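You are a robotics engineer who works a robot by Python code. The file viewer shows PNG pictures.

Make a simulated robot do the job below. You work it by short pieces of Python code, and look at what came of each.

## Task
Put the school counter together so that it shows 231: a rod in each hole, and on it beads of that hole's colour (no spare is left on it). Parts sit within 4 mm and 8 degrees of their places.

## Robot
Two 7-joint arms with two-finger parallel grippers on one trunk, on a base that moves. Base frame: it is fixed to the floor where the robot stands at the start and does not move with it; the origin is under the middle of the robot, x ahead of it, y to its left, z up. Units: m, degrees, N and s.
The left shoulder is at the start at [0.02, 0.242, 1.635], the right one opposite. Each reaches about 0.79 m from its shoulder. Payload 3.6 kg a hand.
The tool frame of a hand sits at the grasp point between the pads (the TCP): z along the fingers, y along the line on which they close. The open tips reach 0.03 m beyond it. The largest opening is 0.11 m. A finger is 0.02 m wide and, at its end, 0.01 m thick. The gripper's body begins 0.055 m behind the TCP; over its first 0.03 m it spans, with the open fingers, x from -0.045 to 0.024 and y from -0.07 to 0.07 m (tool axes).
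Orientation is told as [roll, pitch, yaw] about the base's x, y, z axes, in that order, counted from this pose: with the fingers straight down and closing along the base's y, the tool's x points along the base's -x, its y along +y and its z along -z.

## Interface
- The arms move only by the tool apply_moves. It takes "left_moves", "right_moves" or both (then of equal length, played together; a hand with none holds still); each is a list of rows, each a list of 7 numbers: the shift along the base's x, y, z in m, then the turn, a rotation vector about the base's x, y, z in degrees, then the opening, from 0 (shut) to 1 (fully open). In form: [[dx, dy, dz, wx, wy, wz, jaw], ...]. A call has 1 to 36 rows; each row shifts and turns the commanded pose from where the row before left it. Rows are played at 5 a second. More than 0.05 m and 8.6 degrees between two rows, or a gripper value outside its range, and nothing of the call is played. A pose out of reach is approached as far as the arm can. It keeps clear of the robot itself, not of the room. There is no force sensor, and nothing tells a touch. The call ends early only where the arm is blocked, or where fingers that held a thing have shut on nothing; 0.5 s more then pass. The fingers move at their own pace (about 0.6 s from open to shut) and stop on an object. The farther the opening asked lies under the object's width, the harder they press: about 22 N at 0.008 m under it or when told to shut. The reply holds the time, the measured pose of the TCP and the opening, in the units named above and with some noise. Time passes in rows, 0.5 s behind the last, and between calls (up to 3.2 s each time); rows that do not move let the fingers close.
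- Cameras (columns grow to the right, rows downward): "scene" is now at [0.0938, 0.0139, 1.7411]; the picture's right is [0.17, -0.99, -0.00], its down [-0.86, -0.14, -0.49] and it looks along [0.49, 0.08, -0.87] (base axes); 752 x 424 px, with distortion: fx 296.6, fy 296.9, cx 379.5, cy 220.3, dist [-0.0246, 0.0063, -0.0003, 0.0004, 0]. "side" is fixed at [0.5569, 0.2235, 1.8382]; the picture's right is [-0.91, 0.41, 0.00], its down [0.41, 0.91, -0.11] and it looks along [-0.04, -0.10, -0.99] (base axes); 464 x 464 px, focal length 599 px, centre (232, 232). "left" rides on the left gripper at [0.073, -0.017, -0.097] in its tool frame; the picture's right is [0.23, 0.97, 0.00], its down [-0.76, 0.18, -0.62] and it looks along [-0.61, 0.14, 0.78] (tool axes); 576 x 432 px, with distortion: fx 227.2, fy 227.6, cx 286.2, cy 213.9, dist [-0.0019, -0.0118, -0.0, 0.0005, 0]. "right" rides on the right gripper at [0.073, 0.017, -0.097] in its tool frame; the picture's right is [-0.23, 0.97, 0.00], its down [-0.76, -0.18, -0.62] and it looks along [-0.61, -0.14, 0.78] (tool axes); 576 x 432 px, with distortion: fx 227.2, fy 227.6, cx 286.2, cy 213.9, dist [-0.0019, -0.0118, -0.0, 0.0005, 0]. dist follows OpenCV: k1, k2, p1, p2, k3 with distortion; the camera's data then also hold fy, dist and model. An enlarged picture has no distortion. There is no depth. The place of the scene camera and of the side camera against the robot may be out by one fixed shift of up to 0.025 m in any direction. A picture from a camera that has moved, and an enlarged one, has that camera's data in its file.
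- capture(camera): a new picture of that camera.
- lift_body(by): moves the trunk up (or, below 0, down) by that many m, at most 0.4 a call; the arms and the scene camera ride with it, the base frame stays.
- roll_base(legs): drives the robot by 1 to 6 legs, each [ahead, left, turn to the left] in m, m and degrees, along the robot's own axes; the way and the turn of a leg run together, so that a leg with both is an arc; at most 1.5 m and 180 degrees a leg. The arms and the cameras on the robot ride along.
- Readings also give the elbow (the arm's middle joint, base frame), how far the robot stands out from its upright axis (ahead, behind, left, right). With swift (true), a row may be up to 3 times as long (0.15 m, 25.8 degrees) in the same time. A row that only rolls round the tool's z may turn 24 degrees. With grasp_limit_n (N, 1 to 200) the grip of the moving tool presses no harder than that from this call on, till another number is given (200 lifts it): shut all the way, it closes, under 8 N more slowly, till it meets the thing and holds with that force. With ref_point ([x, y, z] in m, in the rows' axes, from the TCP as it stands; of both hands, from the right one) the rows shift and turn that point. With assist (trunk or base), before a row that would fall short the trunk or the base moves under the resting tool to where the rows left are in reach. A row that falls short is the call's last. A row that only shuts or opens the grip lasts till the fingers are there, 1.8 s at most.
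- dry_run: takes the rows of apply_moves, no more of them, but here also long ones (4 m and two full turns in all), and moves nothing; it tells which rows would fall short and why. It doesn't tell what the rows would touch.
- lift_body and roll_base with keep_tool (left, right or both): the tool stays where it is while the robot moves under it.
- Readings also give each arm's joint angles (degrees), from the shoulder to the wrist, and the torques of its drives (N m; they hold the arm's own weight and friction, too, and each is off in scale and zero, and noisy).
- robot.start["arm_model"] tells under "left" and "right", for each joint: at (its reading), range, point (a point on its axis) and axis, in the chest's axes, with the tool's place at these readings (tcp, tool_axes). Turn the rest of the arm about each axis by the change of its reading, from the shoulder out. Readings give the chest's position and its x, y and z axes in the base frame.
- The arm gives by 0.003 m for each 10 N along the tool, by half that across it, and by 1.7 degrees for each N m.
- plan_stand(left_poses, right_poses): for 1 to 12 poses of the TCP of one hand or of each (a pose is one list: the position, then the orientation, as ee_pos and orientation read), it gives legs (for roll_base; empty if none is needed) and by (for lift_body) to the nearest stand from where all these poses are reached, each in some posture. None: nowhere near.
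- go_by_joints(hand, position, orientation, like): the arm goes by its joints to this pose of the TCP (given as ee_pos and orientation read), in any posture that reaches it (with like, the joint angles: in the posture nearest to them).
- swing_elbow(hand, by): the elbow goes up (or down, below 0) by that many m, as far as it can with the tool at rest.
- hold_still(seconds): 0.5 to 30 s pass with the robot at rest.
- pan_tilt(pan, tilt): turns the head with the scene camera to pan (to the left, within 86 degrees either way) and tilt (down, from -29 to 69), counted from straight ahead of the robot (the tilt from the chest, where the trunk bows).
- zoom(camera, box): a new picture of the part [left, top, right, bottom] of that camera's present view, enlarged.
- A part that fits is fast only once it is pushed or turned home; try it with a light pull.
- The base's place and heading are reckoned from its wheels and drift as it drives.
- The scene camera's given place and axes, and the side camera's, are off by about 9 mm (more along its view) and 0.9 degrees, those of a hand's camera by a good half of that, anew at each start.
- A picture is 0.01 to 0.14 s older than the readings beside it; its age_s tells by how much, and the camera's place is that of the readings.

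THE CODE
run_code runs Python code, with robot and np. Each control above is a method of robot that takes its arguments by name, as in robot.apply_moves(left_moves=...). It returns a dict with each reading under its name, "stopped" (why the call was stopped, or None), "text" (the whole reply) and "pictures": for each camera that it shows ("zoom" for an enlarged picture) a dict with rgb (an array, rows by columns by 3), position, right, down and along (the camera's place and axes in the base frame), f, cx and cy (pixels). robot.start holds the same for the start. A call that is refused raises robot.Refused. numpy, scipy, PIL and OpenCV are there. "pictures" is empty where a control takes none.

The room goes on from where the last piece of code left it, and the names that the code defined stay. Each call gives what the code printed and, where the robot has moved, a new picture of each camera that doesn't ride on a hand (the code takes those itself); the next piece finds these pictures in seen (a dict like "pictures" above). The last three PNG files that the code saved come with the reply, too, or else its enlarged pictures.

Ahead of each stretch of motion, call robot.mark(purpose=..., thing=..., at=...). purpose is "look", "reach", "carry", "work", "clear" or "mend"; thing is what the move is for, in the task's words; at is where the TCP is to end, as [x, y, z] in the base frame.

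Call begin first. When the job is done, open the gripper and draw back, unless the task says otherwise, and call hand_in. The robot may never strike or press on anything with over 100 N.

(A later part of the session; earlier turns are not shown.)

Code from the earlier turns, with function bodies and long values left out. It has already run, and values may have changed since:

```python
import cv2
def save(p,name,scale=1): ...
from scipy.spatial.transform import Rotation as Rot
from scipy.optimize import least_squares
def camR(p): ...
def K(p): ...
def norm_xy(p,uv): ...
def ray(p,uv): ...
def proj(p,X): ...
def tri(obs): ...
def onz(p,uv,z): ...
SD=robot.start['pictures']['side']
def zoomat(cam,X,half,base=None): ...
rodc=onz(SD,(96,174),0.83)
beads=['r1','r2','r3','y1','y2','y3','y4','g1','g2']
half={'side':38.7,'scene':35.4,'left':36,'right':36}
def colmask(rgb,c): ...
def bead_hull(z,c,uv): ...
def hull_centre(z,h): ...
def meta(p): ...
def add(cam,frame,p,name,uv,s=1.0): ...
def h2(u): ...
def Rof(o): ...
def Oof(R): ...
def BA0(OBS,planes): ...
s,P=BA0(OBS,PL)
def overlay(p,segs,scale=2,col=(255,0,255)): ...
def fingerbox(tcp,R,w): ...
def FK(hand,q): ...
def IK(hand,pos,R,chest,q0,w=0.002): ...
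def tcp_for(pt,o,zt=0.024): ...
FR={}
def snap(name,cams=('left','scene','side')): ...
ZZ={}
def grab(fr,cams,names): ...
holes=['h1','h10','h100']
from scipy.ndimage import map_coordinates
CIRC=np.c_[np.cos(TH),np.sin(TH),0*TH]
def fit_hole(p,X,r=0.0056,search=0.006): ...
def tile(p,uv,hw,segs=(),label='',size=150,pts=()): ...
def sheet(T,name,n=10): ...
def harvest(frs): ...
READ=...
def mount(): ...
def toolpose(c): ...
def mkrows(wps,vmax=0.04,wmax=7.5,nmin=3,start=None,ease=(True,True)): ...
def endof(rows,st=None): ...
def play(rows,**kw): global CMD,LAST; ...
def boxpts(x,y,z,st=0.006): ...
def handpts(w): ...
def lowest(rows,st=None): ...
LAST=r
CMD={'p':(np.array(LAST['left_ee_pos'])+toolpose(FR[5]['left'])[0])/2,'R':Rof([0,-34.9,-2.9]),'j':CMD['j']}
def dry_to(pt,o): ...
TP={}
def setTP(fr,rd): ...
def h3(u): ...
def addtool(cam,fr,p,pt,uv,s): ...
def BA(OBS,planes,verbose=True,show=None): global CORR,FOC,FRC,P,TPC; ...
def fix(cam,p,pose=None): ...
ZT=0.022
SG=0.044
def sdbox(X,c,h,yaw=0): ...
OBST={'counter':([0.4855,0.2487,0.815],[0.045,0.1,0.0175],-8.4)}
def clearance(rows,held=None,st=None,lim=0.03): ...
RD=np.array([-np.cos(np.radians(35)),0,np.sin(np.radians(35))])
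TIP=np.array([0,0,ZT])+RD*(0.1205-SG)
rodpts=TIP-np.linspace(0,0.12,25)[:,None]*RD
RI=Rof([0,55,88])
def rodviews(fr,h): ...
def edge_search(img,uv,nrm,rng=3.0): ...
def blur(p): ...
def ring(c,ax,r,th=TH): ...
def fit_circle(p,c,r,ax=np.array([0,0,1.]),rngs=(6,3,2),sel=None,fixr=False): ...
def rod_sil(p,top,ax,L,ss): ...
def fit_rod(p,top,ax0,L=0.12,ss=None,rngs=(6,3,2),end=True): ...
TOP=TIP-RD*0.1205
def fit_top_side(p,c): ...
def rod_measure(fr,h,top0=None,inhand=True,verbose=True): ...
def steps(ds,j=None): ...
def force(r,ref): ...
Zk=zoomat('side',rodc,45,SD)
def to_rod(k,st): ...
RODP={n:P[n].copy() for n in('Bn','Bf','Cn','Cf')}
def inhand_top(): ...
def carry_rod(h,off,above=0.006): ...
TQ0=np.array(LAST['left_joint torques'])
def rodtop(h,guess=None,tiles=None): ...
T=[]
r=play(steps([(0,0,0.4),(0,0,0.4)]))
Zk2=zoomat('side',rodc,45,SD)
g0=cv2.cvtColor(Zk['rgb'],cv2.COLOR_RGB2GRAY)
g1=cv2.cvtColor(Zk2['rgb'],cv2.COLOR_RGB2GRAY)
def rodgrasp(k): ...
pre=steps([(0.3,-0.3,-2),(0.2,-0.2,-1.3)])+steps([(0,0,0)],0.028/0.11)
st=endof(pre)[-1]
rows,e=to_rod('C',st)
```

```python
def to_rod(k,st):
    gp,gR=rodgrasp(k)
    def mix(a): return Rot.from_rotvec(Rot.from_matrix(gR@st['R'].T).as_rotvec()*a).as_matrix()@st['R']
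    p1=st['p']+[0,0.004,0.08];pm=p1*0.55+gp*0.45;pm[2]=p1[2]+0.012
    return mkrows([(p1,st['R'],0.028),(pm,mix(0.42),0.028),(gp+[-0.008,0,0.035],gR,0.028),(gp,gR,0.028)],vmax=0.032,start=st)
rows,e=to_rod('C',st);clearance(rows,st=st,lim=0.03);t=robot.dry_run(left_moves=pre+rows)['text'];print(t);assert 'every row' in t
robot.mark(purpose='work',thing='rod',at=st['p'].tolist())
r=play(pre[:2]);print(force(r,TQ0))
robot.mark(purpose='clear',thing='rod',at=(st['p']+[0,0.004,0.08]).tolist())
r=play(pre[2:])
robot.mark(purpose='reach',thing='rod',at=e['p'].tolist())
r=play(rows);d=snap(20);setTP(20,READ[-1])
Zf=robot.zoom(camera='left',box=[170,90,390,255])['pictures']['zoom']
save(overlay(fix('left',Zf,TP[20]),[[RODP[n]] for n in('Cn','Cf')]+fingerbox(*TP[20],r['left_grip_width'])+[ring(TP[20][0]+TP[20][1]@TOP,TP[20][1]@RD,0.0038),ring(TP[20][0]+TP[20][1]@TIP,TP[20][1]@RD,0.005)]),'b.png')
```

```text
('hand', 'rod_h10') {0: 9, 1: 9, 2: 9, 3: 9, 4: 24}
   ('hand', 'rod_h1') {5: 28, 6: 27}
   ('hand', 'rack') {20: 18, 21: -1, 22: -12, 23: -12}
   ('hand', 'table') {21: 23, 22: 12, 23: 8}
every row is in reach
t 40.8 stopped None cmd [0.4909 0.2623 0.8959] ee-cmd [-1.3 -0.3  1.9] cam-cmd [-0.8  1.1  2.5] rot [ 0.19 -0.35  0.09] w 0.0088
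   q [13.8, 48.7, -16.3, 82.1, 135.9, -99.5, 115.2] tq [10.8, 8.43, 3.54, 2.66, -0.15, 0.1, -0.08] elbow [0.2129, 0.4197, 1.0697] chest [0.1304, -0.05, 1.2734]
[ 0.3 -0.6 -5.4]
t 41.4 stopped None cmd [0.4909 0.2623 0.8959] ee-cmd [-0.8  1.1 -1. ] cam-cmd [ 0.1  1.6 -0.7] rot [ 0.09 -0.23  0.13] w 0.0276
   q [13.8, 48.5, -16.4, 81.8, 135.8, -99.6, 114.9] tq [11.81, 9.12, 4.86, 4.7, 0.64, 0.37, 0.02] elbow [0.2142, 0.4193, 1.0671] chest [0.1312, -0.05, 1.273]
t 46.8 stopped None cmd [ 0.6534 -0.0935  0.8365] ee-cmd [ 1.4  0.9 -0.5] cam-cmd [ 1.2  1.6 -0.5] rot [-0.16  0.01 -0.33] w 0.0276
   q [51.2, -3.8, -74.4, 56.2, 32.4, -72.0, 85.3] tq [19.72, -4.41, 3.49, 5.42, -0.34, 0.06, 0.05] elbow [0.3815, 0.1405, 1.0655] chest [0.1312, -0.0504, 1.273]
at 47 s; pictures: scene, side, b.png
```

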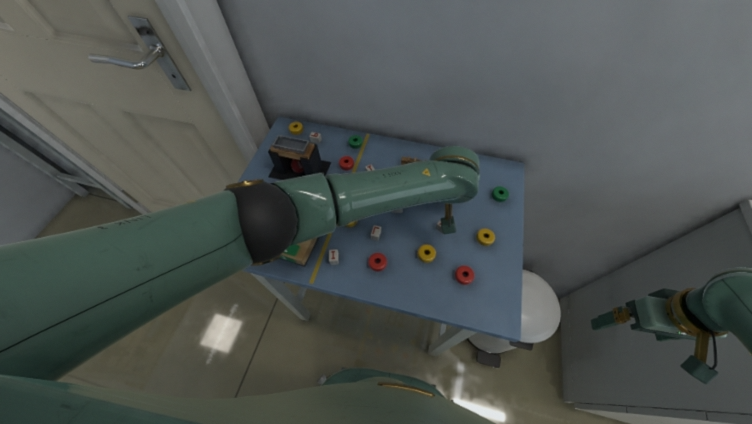

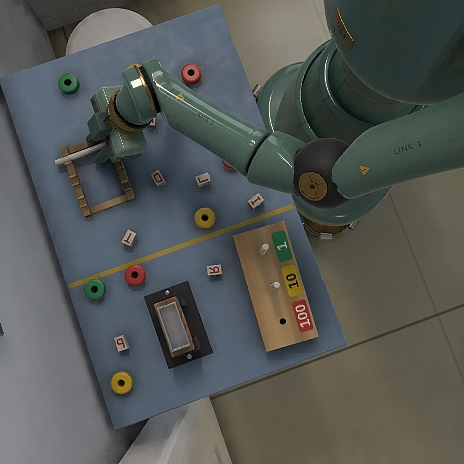

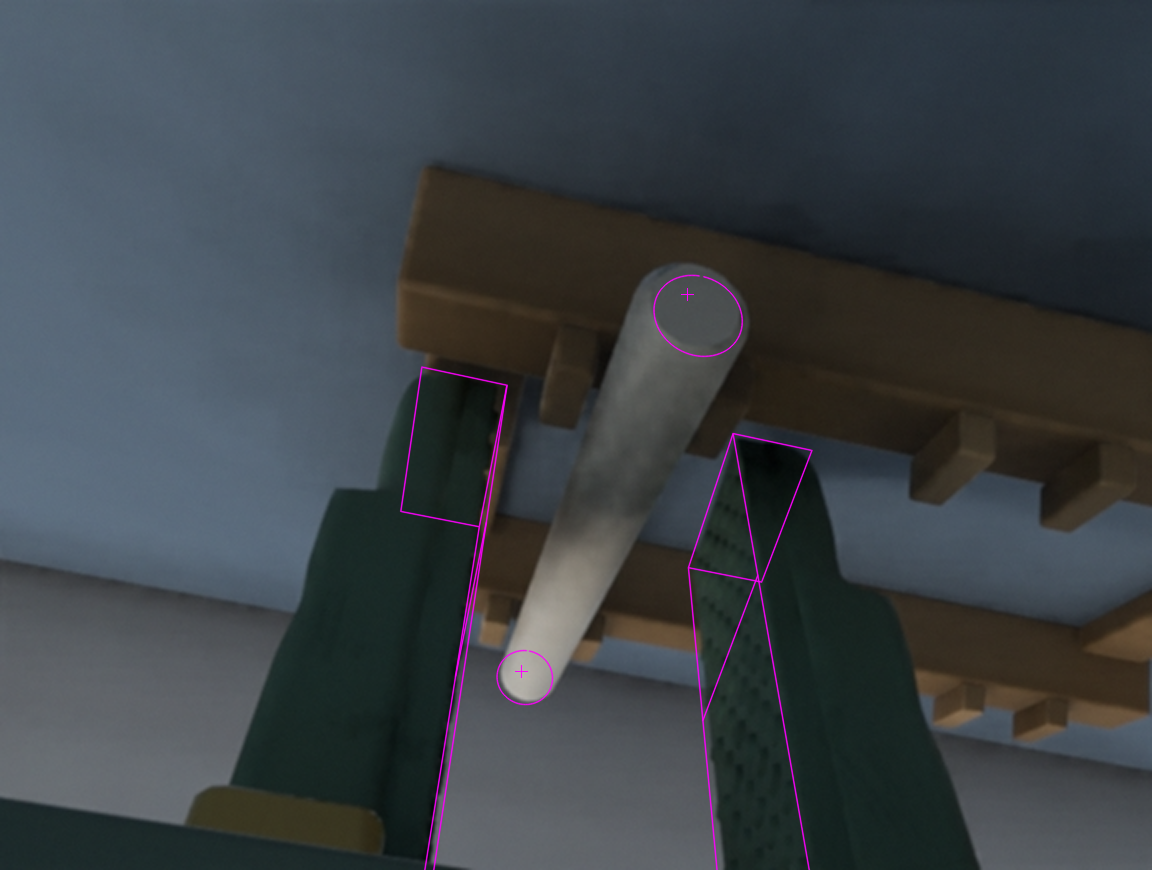

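```python
r=play([[0,0,0,0,0,0,0.0]])
def inhand_top():
    z=robot.zoom(camera='left',box=[170,90,390,255])['pictures']['zoom']
    pose=(np.zeros(3),RI);f=fix('left',z,pose);top=RI@TOP
    c,rr,e,q=fit_circle(f,top+[0,-0.001,0],0.0038,rngs=(4,3,2,1.25),fixr=True);print('in hand',((c-top)*1e3).round(2),len(q),e,proj(f,c))
    save(tile(f,proj(f,c)[0],60,pts=proj(f,c+CIRC[::3]*0.0038),size=300),'a.png');return c-top
dh=inhand_top()
def carry_rod(h,off,above=0.006):
    R=RI;pe=P[h]+[0,0,above]-R@TIP-off
    def mix(a): return Rot.from_rotvec(Rot.from_matrix(R@CMD['R'].T).as_rotvec()*a).as_matrix()@CMD['R']
    pm=(CMD['p']+pe)/2+[0.01,-0.01,0];pm[2]=0.98
    return mkrows([(CMD['p']+[0,0,0.03],CMD['R'],0),(pm,mix(0.55),0),(pe+[0.025,0,0.035],mix(0.96),0),(pe,R,0)],vmax=0.032)
rows,e=carry_rod('h100',np.array([0.0007,0.0008,0.0008]));print(len(rows));clearance(rows,(rodpts,0.01),lim=0.045);print(robot.dry_run(left_moves=rows)['text'])
f=fix('side',zoomat('side',P['h100'],38.7,fix('side',SD)));print(fit_hole(f,P['h100'],0.0053,0.002)[0]-P['h100'])
```

```text
t 47.4 stopped None cmd [ 0.6534 -0.0935  0.8365] ee-cmd [ 1.6  0.8 -1. ] cam-cmd [ 1.5  1.4 -0.9] rot [-0.16  0.01 -0.33] w 0.009
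   q [51.3, -3.9, -74.5, 55.9, 32.4, -71.9, 85.2] tq [21.16, -4.78, 3.48, 4.99, -0.39, 0.1, 0.02] elbow [0.381, 0.1396, 1.0669] chest [0.1312, -0.0503, 1.273]
in hand [-0.17  0.02  0.  ] 54 0.3042168401278652 [[349.71218336 157.5661649 ]]
23
   ('hand', 'blkA') {0: 32, 1: 41}
   ('hand', 'rack') {0: -12, 1: -5, 2: 15, 3: 38}
   ('hand', 'table') {0: 10, 1: 20, 2: 39}
   ('held', 'rack') {0: -2, 1: 8, 2: 27}
   ('held', 'table') {0: 22, 1: 32, 21: 43, 22: 40}
   ('held', 'box') {12: 44, 13: 27, 14: 27, 15: 40}
   ('hand', 'rod_h10') {17: 42, 18: 42, 20: 42, 21: 41, 22: 41}
   ('held', 'counter') {18: 44, 19: 34, 20: 18, 21: 9, 22: 5}
every row is in reach
[-0.00000319  0.00003939  0.        ]
at 47 s; pictures: scene, side, a.png
```

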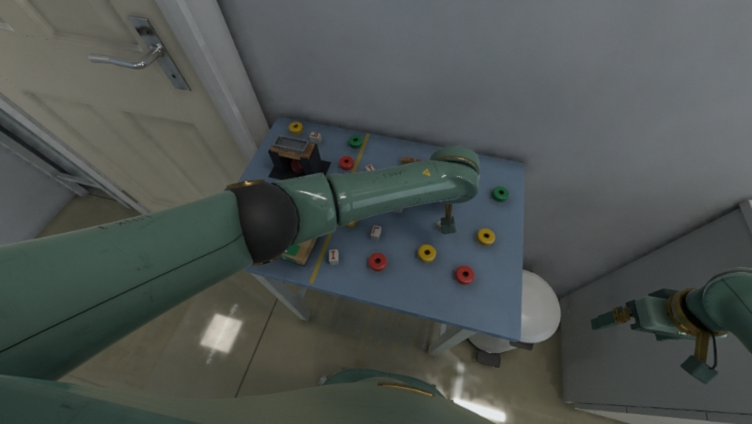

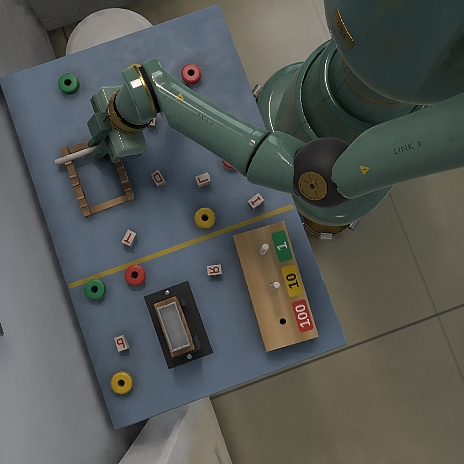

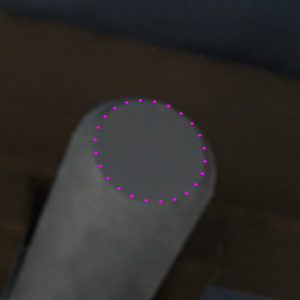

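```python
def carry_rod(h,off,above=0.006):
    R=RI;pe=P[h]+[0,0,above]-R@TIP-off
    def mix(a): return Rot.from_rotvec(Rot.from_matrix(R@CMD['R'].T).as_rotvec()*a).as_matrix()@CMD['R']
    pm=(CMD['p']+pe)/2+[-0.002,-0.01,0];pm[2]=0.988
    return mkrows([(CMD['p']+[0,0,0.03],CMD['R'],0),(pm,mix(0.55),0),(pe+[0.025,0,0.035],mix(0.96),0),(pe,R,0)],vmax=0.032)
rows,e=carry_rod('h100',np.array([0.0007,0.0008,0.0]));print(len(rows));clearance(rows,(rodpts,0.01),lim=0.045);t=robot.dry_run(left_moves=rows)['text'];assert 'every row' in t
robot.mark(purpose='carry',thing='rod',at=(e['p']-[0,0,0.03]).tolist())
r=play(rows);d=snap(21);setTP(21,READ[-1]);rodviews(21,'h100')
X,ax=rod_measure(21,'h100',TP[21][0]+TP[21][1]@TOP+[0,0.001,0.0005])
save(overlay(fix('scene',FR[21]['V']['sc_tip']),[[P[n]] for n in('cNR','cFR','cNL')]+[P[h]+CIRC*0.0053 for h in holes]),'b.png')
```

```text
23
   ('hand', 'blkA') {0: 32, 1: 41}
   ('hand', 'rack') {0: -12, 1: -5, 2: 15, 3: 39}
   ('hand', 'table') {0: 10, 1: 20, 2: 39}
   ('held', 'rack') {0: -2, 1: 8, 2: 27}
   ('held', 'table') {0: 22, 1: 32, 21: 44, 22: 40}
   ('held', 'box') {13: 38, 14: 39}
   ('hand', 'rod_h10') {16: 44, 17: 41, 18: 42, 20: 42, 21: 41, 22: 41}
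   ('held', 'counter') {19: 35, 20: 19, 21: 9, 22: 6}
t 52.3 stopped None cmd [0.4989 0.3243 0.9278] ee-cmd [-2.   0.5 -0. ] cam-cmd [ 0.1  0.4 -0.7] rot [ 0.29 -0.18 -0.15] w 0.009
   q [18.5, 54.7, -17.1, 75.0, 145.8, -107.9, 114.6] tq [13.07, 11.44, 5.01, 3.97, 0.68, 0.28, -0.01] elbow [0.2201, 0.4409, 1.0965] chest [0.1311, -0.05, 1.2727]
sd [ 0.68 -1.38  0.  ] n 24 res 0.42 [263.  238.4]
sc_top [0.95 0.26 0.  ] n 55 res 0.08 [334.3 155. ]
l [-0.07 -0.46  0.  ] n 60 res 0.12 [349.7 158.5]
top side+scene [0.4976 0.3064 0.9605] [0.0005, 0.0005] vs model [ 0.44 -1.16  1.27] vs hole [ -1.37  -0.68 127.83] vs cmd [-0.67  0.12  1.33]
axis [-0.11 -0.44] read [-0.16 -0.3 ] res 0.17
tip-hole seen [-1.14  0.24  7.83]  by read axis [-1.03 -0.05  7.83]
at 52 s; pictures: scene, side, a.png, b.png
```

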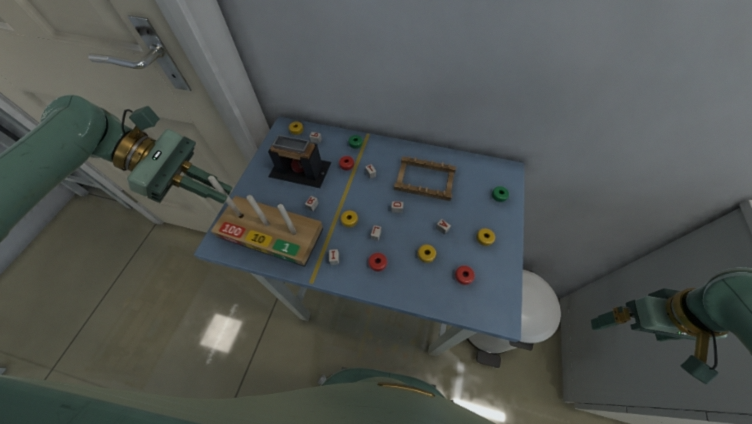

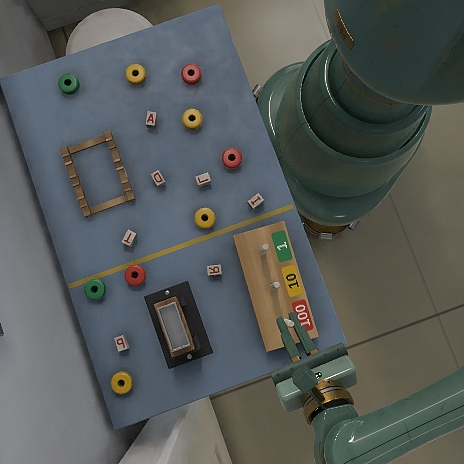

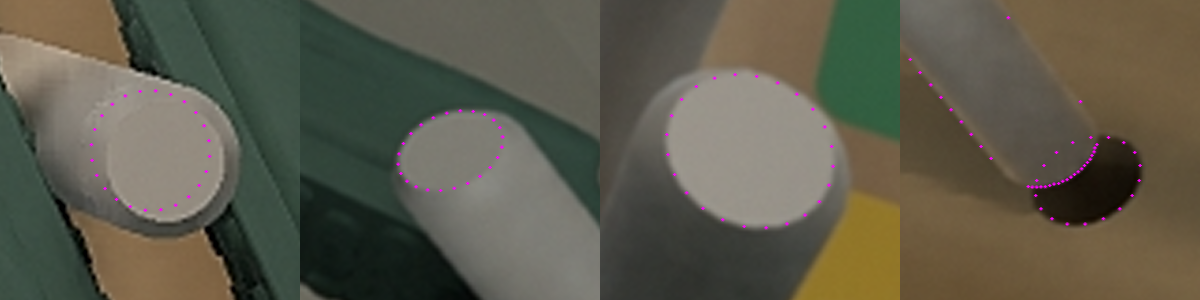

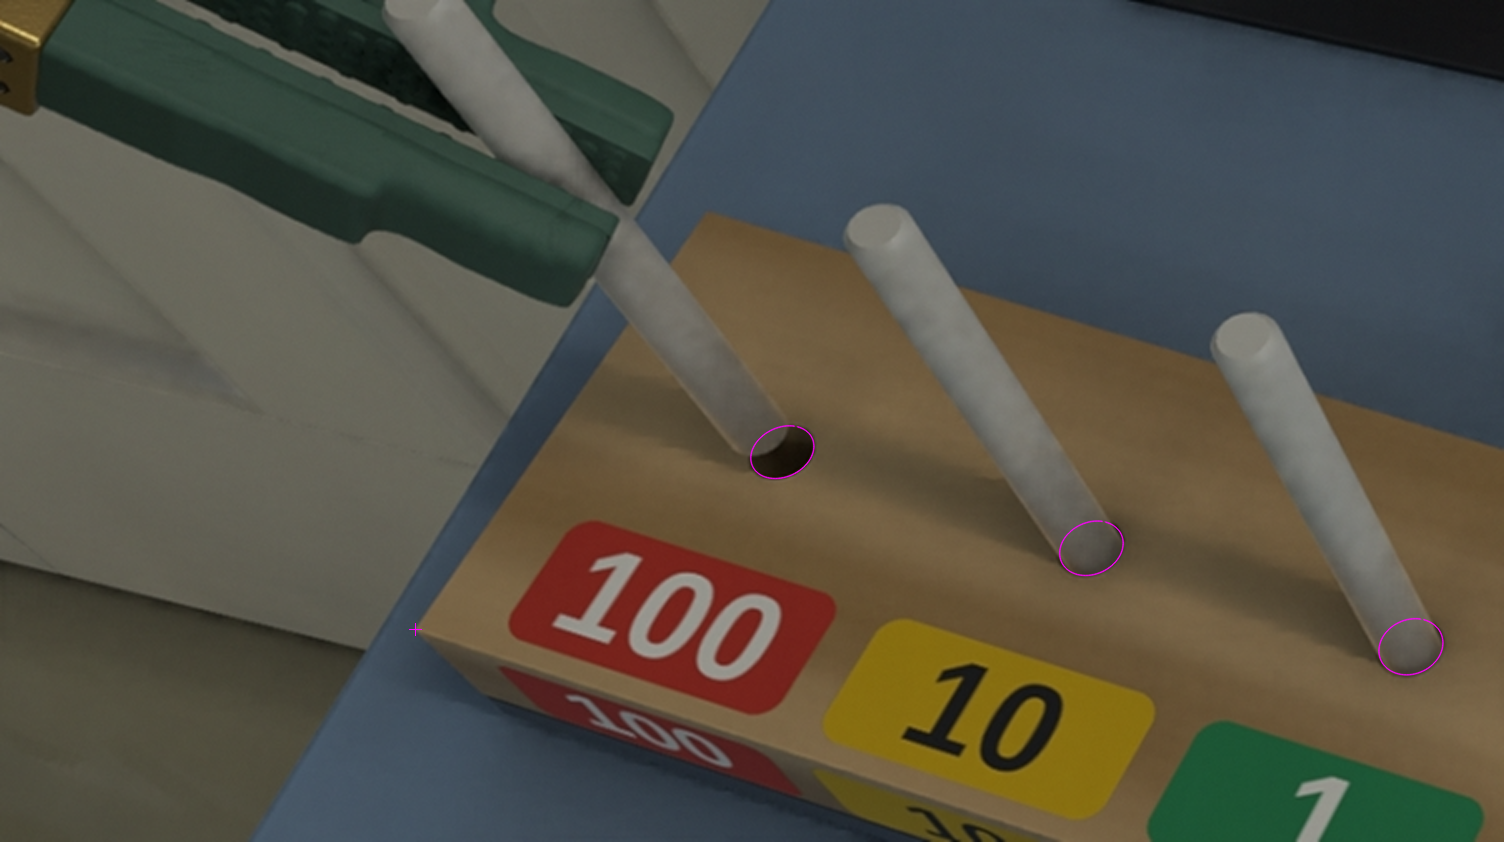

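```python
def fit_top_side(p,c):
    img=blur(p);v=p['position']-c;a0=np.arctan2(v[1],v[0])
    th=np.r_[np.radians(np.linspace(60,200,24)),a0+np.pi+np.radians(np.linspace(-85,85,36))];rr=np.r_[[0.0038]*24,[0.005]*36];dz=np.r_[[0]*24,[-0.0012]*36]
    def model(x,dt=0): return proj(p,c+[x[0]*1e-3,x[1]*1e-3,0]+np.c_[rr*np.cos(th+dt),rr*np.sin(th+dt),dz])
    uv=model([0,0]);tg=model([0,0],0.01)-uv;n=np.c_[tg[:,1],-tg[:,0]];n/=np.linalg.norm(n,axis=1)[:,None]
    n*=np.sign(((uv-proj(p,c))*n).sum(1))[:,None];g=img[...,2]
    def sc(x):
        uv=model(x);a=uv-n;b=uv+n;e=map_coordinates(g,a.T[::-1],order=1)-map_coordinates(g,b.T[::-1],order=1);return -(np.sign(e)*np.sqrt(abs(e))).mean()
    G=np.arange(-3,3.01,0.15);x=np.array(min((sc([a,b]),a,b) for a in G for b in G)[1:])
    for rg in(1.5,1.25):
        q,ok=edge_search(img,model(x),n,rg);s=least_squares(lambda x:((model(x)-q)*n).sum(1)[ok],x,loss='cauchy',f_scale=0.5);x=s.x
    return c+[x[0]*1e-3,x[1]*1e-3,0],3.8,np.median(np.abs(s.fun)),q[ok]
X,ax=rod_measure(21,'h100',TP[21][0]+TP[21][1]@TOP+[0,0.001,0.0005])
```

```text
sd [ 0.14 -0.39  0.  ] n 60 res 0.14 [266.8 241.2]
sc_top [0.95 0.26 0.  ] n 55 res 0.08 [334.3 155. ]
l [-0.07 -0.46  0.  ] n 60 res 0.12 [349.7 158.5]
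top side+scene [0.4975 0.3071 0.9602] [0.0001, 0.0001] vs model [ 0.26 -0.52  0.99] vs hole [ -1.55  -0.04 127.55] vs cmd [-0.85  0.76  1.05]
axis [-0.3  -0.18] read [-0.16 -0.3 ] res 0.14
tip-hole seen [-0.91  0.34  7.55]  by read axis [-1.2   0.59  7.55]
at 52 s; pictures: a.png
```

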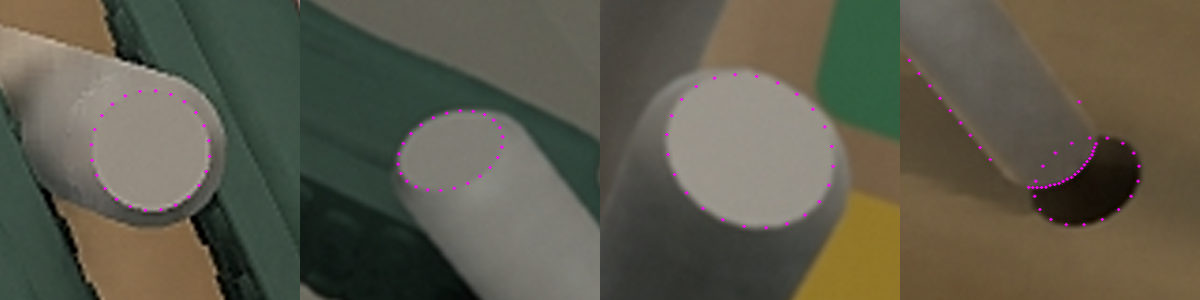

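```python
TQ0=np.array(LAST['left_joint torques']);X0=X.copy()
robot.mark(purpose='work',thing='rod',at=(CMD['p']+[0.001,-0.001,-0.031]).tolist())
r=play(steps([(0.6,-0.5,-3),(0.4,-0.3,-3),(0,0,-3),(0,0,-3.5)]));print(force(r,TQ0));d=snap(22);setTP(22,READ[-1]);rodviews(22,'h100');X,ax=rod_measure(22,'h100',X0+[0.001,-0.0004,-0.0125])
if X[2]-P['h100'][2]<0.1168:
    r=play(steps([(0.1,0,-5),(0.1,0,-6),(0.1,0,-5),(0,0,-4),(0,0,-2.2),(0,0,-1.3)]));print(force(r,TQ0));d=snap(23);setTP(23,READ[-1]);rodviews(23,'h100');X,ax=rod_measure(23,'h100',P['h100']+[0,0,0.096])
```

```text
t 53.4 stopped None cmd [0.4999 0.3235 0.9153] ee-cmd [-1.1 -0.7 -0.1] cam-cmd [-0.2 -0.4 -0.1] rot [ 0.3  -0.07 -0.32] w 0.009
   q [19.3, 53.1, -17.8, 72.4, 144.7, -108.2, 113.0] tq [14.1, 11.02, 4.82, 3.94, 0.73, 0.33, 0.03] elbow [0.2241, 0.4381, 1.0889] chest [0.1312, -0.05, 1.2726]
[ 0.3 -0.6 -0.3]
sd [ 0.85 -0.04  0.  ] n 59 res 0.13 [253.9 240.6]
sc_top [ 0.62 -0.27  0.  ] n 57 res 0.08 [334.1 154.9]
l [ 0.2  -0.88  0.  ] n 58 res 0.1 [349.3 158.2]
top side+scene [0.4993 0.3066 0.9474] [0.0, 0.0] vs model [ 0.82 -0.02 -0.32] vs hole [  0.28  -0.46 114.73] vs cmd [-0.02  1.14  0.73]
axis [1.96 2.55] read [-0.06 -0.28] res 0.11
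tip-hole seen [-3.83 -5.8  -5.08]  by read axis [ 0.41  0.12 -5.27]
t 54.8 stopped None cmd [0.5002 0.3235 0.8918] ee-cmd [-0.4  1.3  5.2] cam-cmd [0.1 1.  3.8] rot [-0.1   0.12 -0.36] w 0.009
   q [20.8, 50.7, -19.0, 67.3, 143.7, -109.3, 110.2] tq [8.15, 8.74, 2.01, 1.53, -1.37, 0.23, -0.11] elbow [0.2323, 0.4293, 1.0828] chest [0.1284, -0.0512, 1.2728]
[  3.7  -1.5 -14.8]
sd [1.27 0.76 0.  ] n 60 res 0.15 [245.2 244. ]
sc_top [1.53 0.9  0.  ] n 55 res 0.08 [336.4 156.4]
l [0.71 0.41 0.  ] n 56 res 0.12 [348.  158.1]
top side+scene [0.5003 0.3078 0.929 ] [0.0, 0.0] vs model [1.32 0.71 0.29] vs hole [ 1.32  0.71 96.29] vs cmd [0.72 2.31 5.79]
axis [2.96 3.45] read [0.14 0.13] res 0.11
tip-hole seen [ -4.88  -6.52 -23.33]  by read axis [  1.04   0.45 -23.71]
at 55 s; pictures: scene, side, a.png
```

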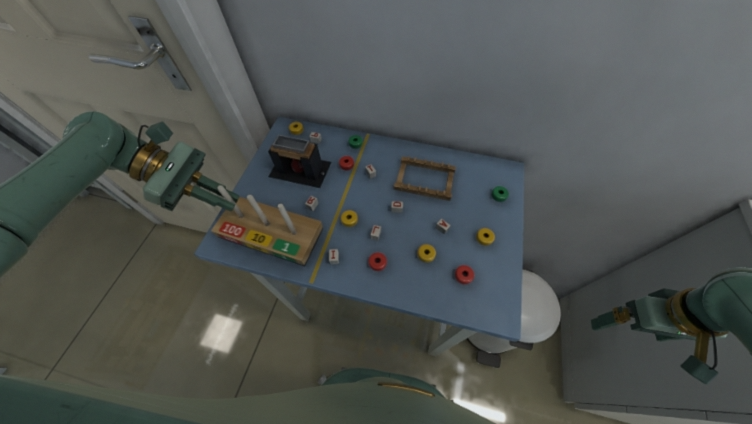

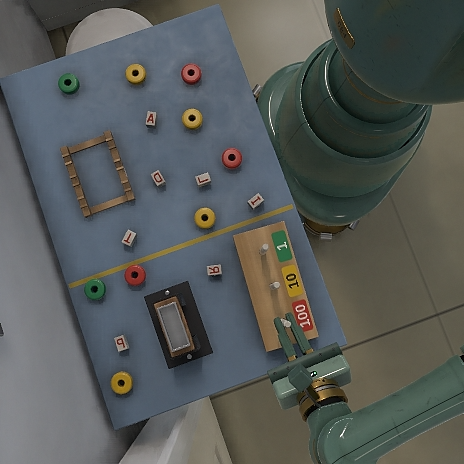

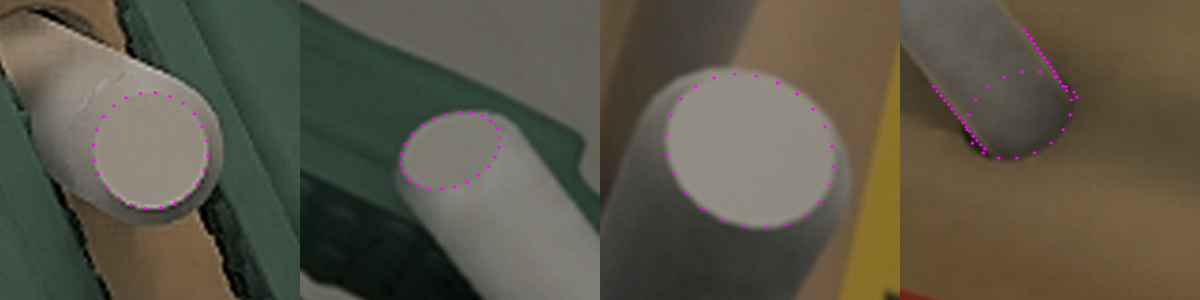

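```python
OBST['rod_h100']=(P['h100']+[0,0,0.048],[0.005,0.005,0.048],0)
for b in beads: OBST['bead_'+b]=(P[b],[0.016,0.016,0.008],0)
TB=36;sn,cs=np.sin(np.radians(TB)),np.cos(np.radians(TB))
BC=np.array([0.01-0.0055*sn-0.0005*cs,0,0.03-0.0055*cs+0.0005*sn]);print(BC)
# bead height and bore from the stored enlargements
for b in('y3','r2'):
    ob=[]
    for key in[(8,'left',b),(3,'left',b),(3,'side',b)]:
        f=fix(key[1],ZZ[key],TPC[key[0]] if key[1]=='left' else None)
        c,rad,q=fit_hole(f,P[b]+[0,0,0.007],0.0058,0.002);ob.append((f,proj(f,c)[0]));print(key,round(rad,2),((c-P[b])*1e3).round(2))
    print(b,(tri(ob)[0]-P[b])*1e3)
YAW={'g2':22,'y3':12,'r2':-8,'y1':-20,'r1':-30,'y2':-35}
def beadgrasp(b):
    R=Rof([0,-TB,YAW[b]]);return P[b]-R@BC+[0,0,0.0005],R
for b in YAW:
    gp,gR=beadgrasp(b);print(b,gp.round(4));clearance([[0,0,0,0,0,0,0.05/0.11]],st={'p':gp,'R':gR,'j':0.05/0.11})
pre=steps([(-0.5,-0.3,3.5)])+steps([(0,0,0)],0.028/0.11)
st=endof(pre)[-1];gp,gR=beadgrasp('g2')
def mixR(Ra,Rb,a): return Rot.from_rotvec(Rot.from_matrix(Rb@Ra.T).as_rotvec()*a).as_matrix()@Ra
p1=st['p']+[0,0.004,0.08];pm=p1*0.55+gp*0.45;pm[2]=p1[2]+0.015
rows,e=mkrows([(p1,st['R'],0.03),(pm,mixR(st['R'],gR,0.45),0.045),(gp+[-0.01,-0.004,0.075],gR,0.05),(gp,gR,0.05)],vmax=0.032,start=st)
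print(len(rows));clearance(rows,st=st,lim=0.035);print(robot.dry_run(left_moves=pre+rows)['text'])
Zb=zoomat('scene',np.array([0.69,0.19,0.83]),40,fix('scene',FR[23]['scene']))
c,h,y=OBST['box'];cor=np.array([[a,b,1] for a,b in((1,1),(1,-1),(-1,-1),(-1,1),(1,1))])*h
bx=[Rot.from_euler('z',y,degrees=True).apply(cor*[1,1,k])+c for k in(1,-0.85)]
save(overlay(fix('scene',Zb),bx),'a.png')
save(overlay(fix('side',zoomat('side',np.array([0.7,0.19,0.83]),80,SD)),bx),'b.png')
```

```text
[0.00636267 0.         0.0258443 ]
(8, 'left', 'y3') 5.51 [-0.1   0.14  7.  ]
(3, 'left', 'y3') 5.48 [-0.22  0.16  7.  ]
(3, 'side', 'y3') 5.52 [-0.03  0.19  7.  ]
y3 [-0.07746078  0.12446887  6.86487616]
(8, 'left', 'r2') 5.49 [0.04 0.13 7.  ]
(3, 'left', 'r2') 5.54 [-0.05  0.25  7.  ]
(3, 'side', 'r2') 6.33 [-0.23 -0.61  7.  ]
r2 [-0.06757563 -0.36919488  6.48018682]
g2 [0.7562 0.1239 0.8321]
   ('hand', 'blkT') {0: 24}
   ('hand', 'box') {0: 13}
   ('hand', 'wall') {0: 15}
   ('hand', 'table') {0: 4}
   ('hand', 'bead_r3') {0: 27}
   ('hand', 'bead_g2') {0: 4}
y3 [0.5356 0.0913 0.8321]
   ('hand', 'counter') {0: 14}
   ('hand', 'blkL') {0: 6}
   ('hand', 'table') {0: 4}
   ('hand', 'bead_y3') {0: 6}
r2 [0.4496 0.018  0.8321]
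   ('hand', 'blkL') {0: 27}
   ('hand', 'table') {0: 4}
   ('hand', 'bead_r2') {0: 7}
y1 [ 0.4845 -0.073   0.8321]
   ('hand', 'table') {0: 4}
   ('hand', 'bead_r1') {0: 26}
   ('hand', 'bead_y1') {0: 5}
r1 [ 0.453  -0.1475  0.832 ]
   ('hand', 'table') {0: 4}
   ('hand', 'bead_r1') {0: 3}
   ('hand', 'bead_y1') {0: 20}
y2 [ 0.5434 -0.1868  0.832 ]
   ('hand', 'table') {0: 4}
   ('hand', 'bead_y2') {0: 3}
24
   ('hand', 'rod_h100') {0: 9, 1: 9, 2: 9, 3: 9, 4: 23, 5: 26, 6: 30}
   ('hand', 'box') {16: 32, 17: 32, 20: 21, 21: 14, 22: 13, 23: 13}
   ('hand', 'wall') {18: 31, 19: 21, 20: 17, 21: 15, 22: 15, 23: 15}
   ('hand', 'bead_g2') {20: 21, 21: 6, 22: 4, 23: 4}
   ('hand', 'table') {21: 19, 22: 7, 23: 4}
   ('hand', 'blkT') {22: 28, 23: 24}
   ('hand', 'bead_r3') {22: 29, 23: 27}
every row is in reach
at 55 s; pictures: scene, side, a.png, b.png
```

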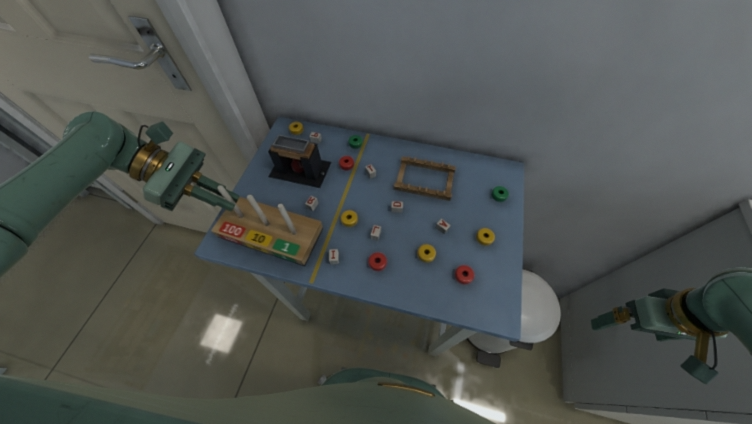

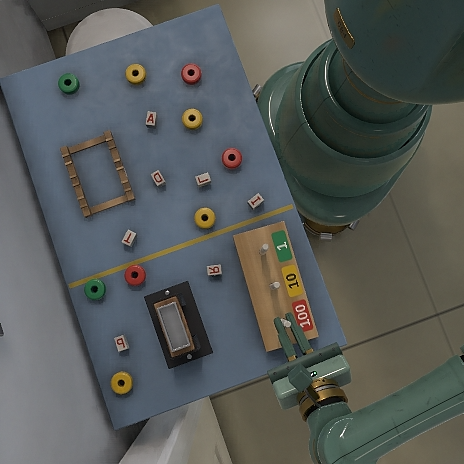

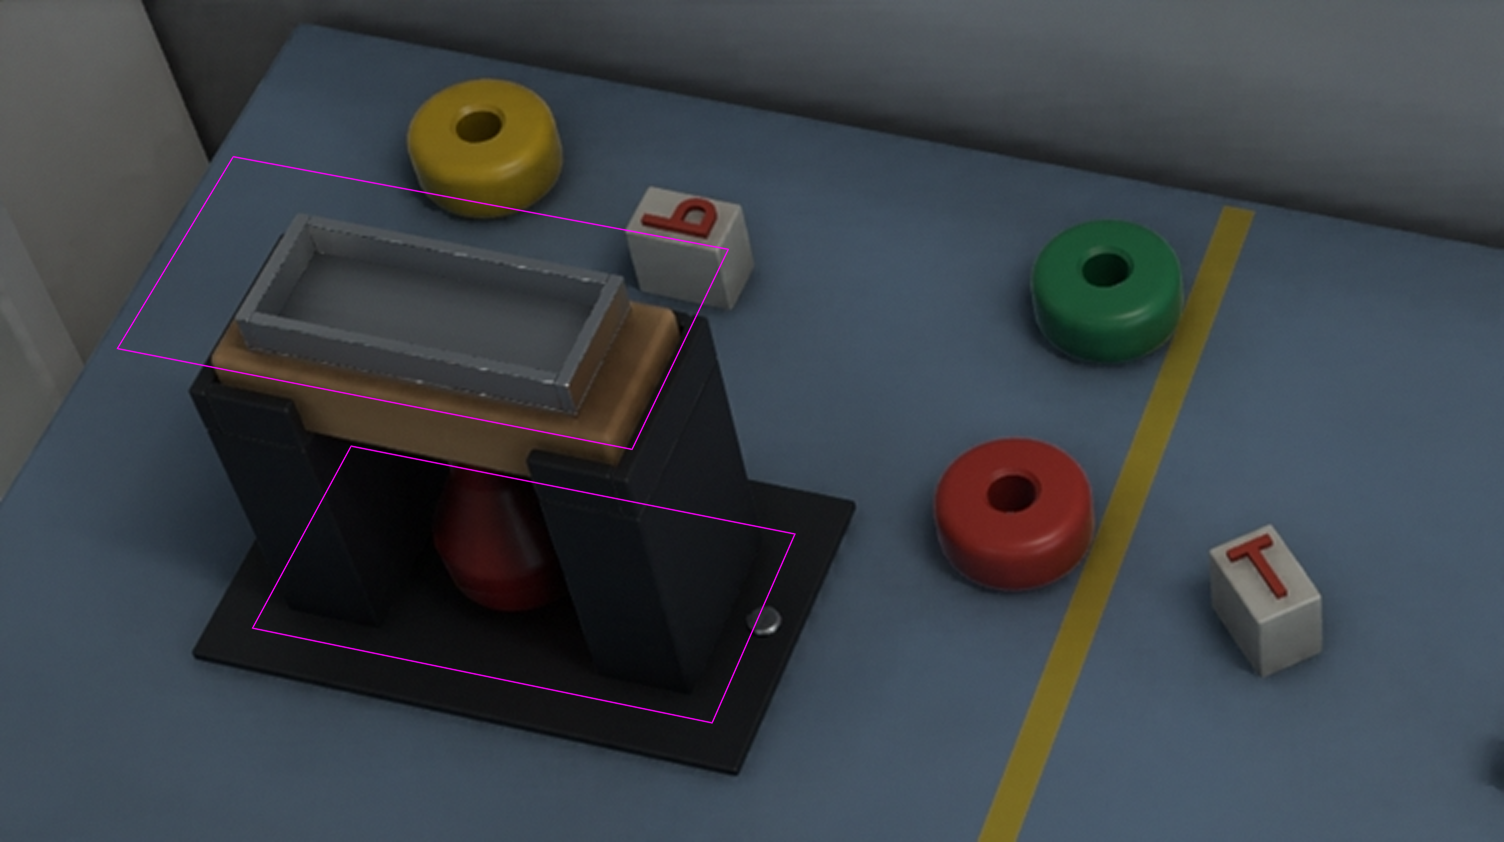

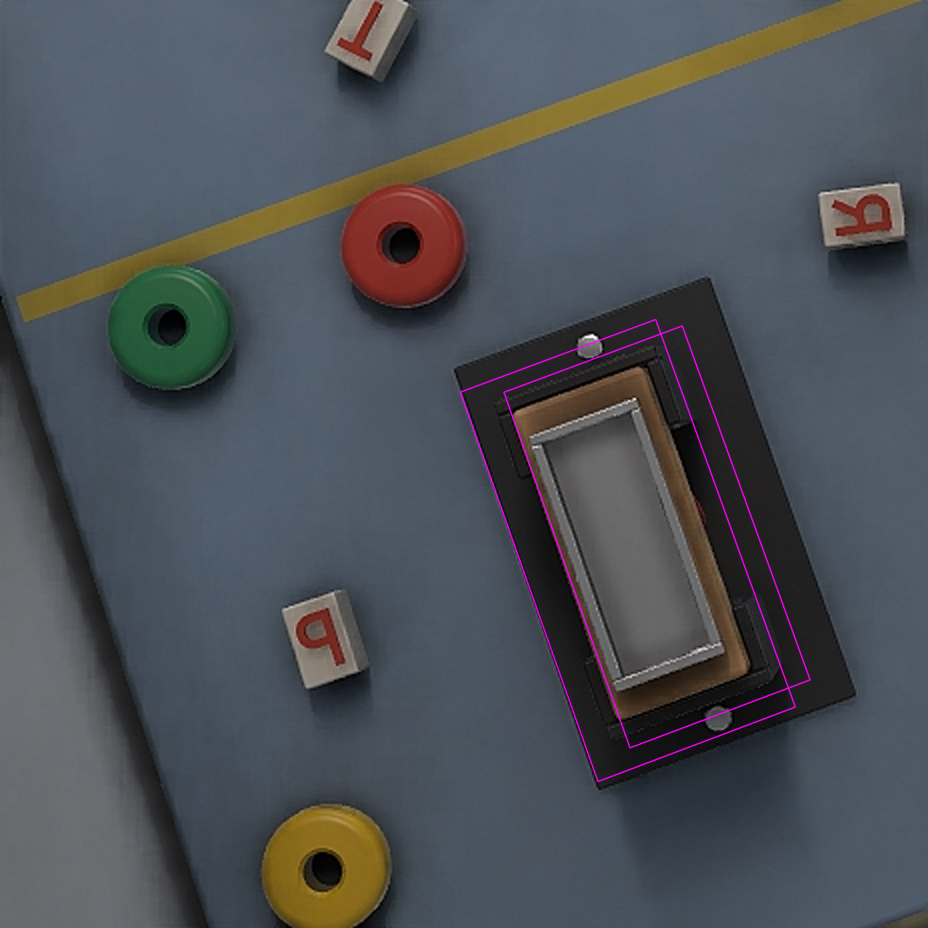

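```python
robot.mark(purpose='clear',thing='rod',at=p1.tolist())
r=play(pre)
robot.mark(purpose='reach',thing='green bead',at=gp.tolist())
r=play(rows);d=snap(24);setTP(24,READ[-1])
UPT=np.array([-sn,0,-cs])
def beadrings(c,ax): return [ring(c+ax*0.007,ax,0.0055),ring(c+ax*0.003,ax,0.018),ring(c-ax*0.003,ax,0.018)]
def handview(name='a.png'):
    z=robot.zoom(camera='left',box=[200,115,380,250])['pictures']['zoom'];pose=(np.zeros(3),CMD['R']);f=fix('left',z,pose);c=CMD['R']@BC
    ch,rad,q=fit_hole(f,c+[0,0,0.007],0.0055,0.005)
    Ry=Rot.from_euler('z',Oof(CMD['R'])[2],degrees=True)
    print('bore vs nominal (fwd,left)',(Ry.inv().apply(ch-c)*1e3)[:2].round(2),'r',round(rad,2),round(q,2))
    save(overlay(f,beadrings(c,np.array([0,0,1.]))+fingerbox(*pose,LAST['left_grip_width'])),name);return z
Zg=handview()
Zs=zoomat('side',P['g2'],38.7,fix('side',SD));save(overlay(fix('side',Zs),fingerbox(*TP[24],LAST['left_grip_width'])+beadrings(TP[24][0]+TP[24][1]@BC,np.array([0,0,1.]))[:1]),'b.png')
```

```text
t 55.6 stopped None cmd [0.4997 0.3232 0.8953] ee-cmd [-0.2 -0.1 -0.1] cam-cmd [ 0.9  0.6 -0.8] rot [-0.22 -0.45 -0.24] w 0.0278
   q [19.9, 50.8, -18.5, 68.3, 143.2, -108.4, 109.6] tq [12.92, 11.04, 4.66, 4.26, 0.64, 0.33, -0.01] elbow [0.231, 0.428, 1.0819] chest [0.1294, -0.0509, 1.2731]
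t 60.7 stopped None cmd [0.7562 0.1239 0.8321] ee-cmd [1.1 0.4 0.6] cam-cmd [1.5 0.8 0.3] rot [-0.04 -0.34 -0.32] w 0.0499
   q [56.8, 5.3, -63.0, 37.1, 31.9, -62.0, 83.9] tq [23.61, -0.71, 2.36, 4.1, -0.41, 0.06, 0.07] elbow [0.4044, 0.1956, 1.0917] chest [0.1297, -0.051, 1.2733]
bore vs nominal (fwd,left) [ 2.6  -3.53] r 5.7 0.02
at 61 s; pictures: scene, side, a.png, b.png
```

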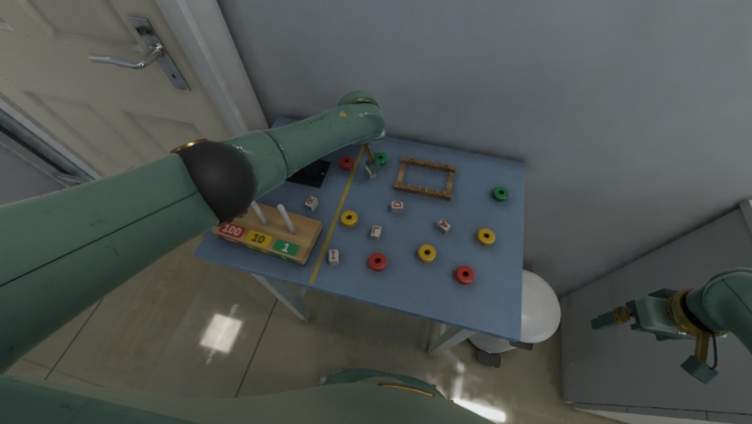

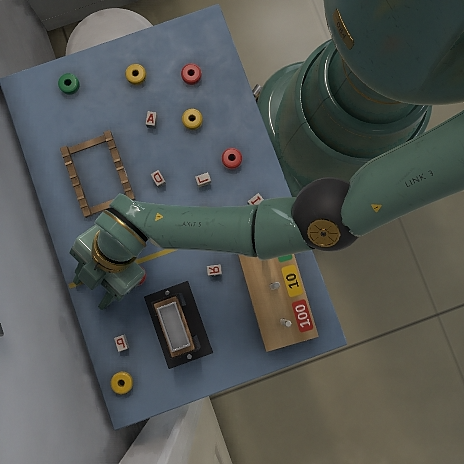

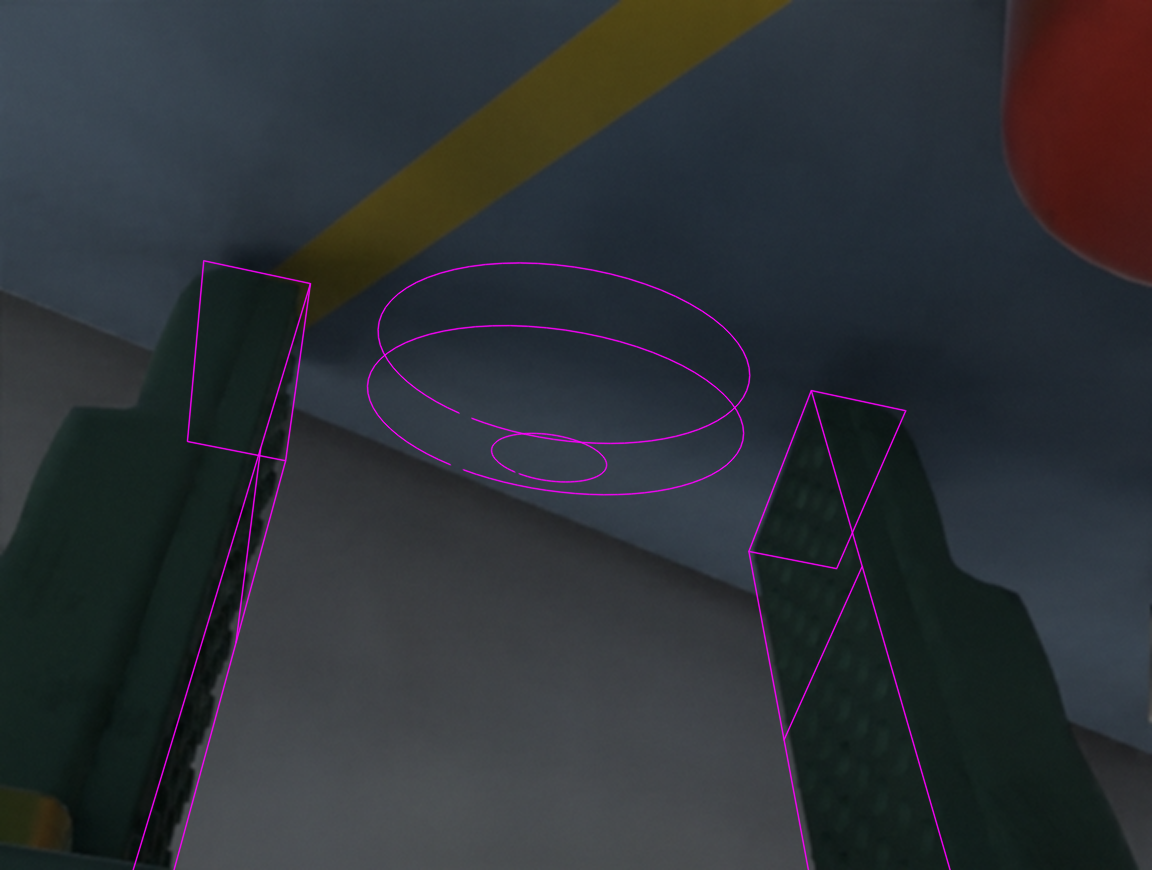

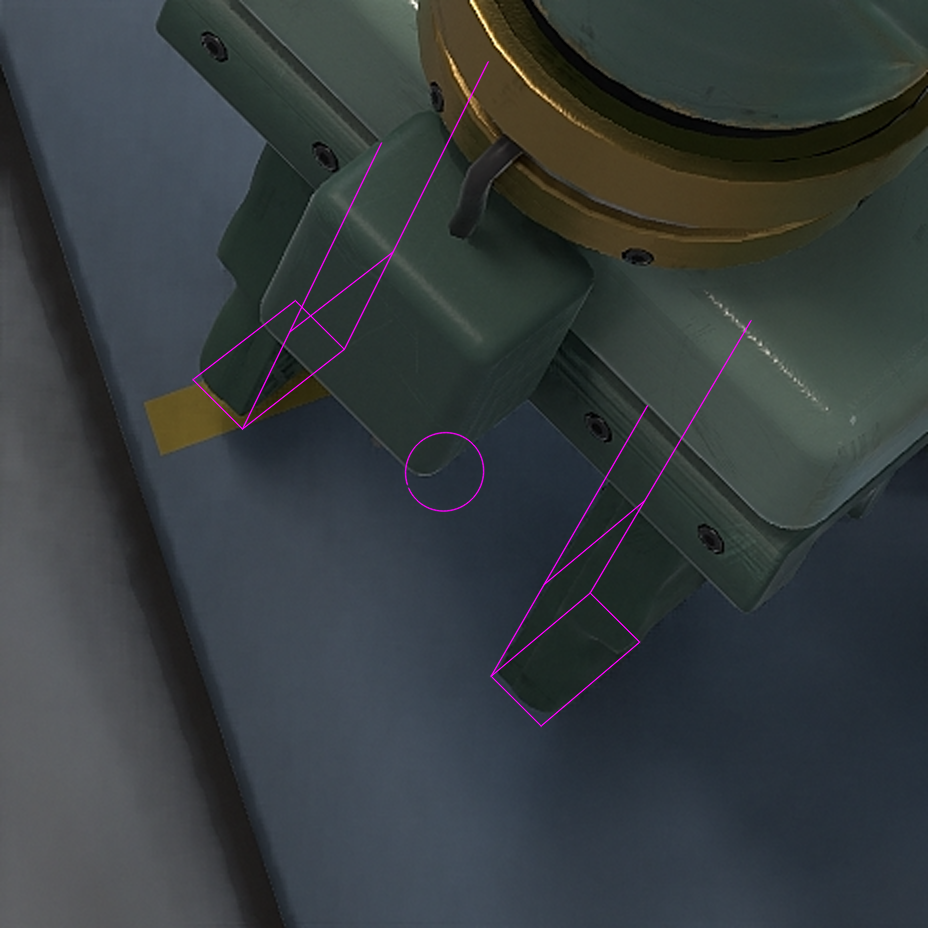

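```python
d=FR[24]
save(d['left'],'a.png',2)
Zq=robot.zoom(camera='scene',box=[315,125,441,196])['pictures']['zoom'];save(Zq,'b.png',2)
Zq2=zoomat('side',np.array([0.72,0.08,0.81]),70,SD);save(Zq2,'c.png',2)
print(onz(fix('scene',d['scene']),(380,159),0.807))
```

```text
[0.72031264 0.0572804  0.807     ]
at 61 s; pictures: a.png, b.png, c.png
```

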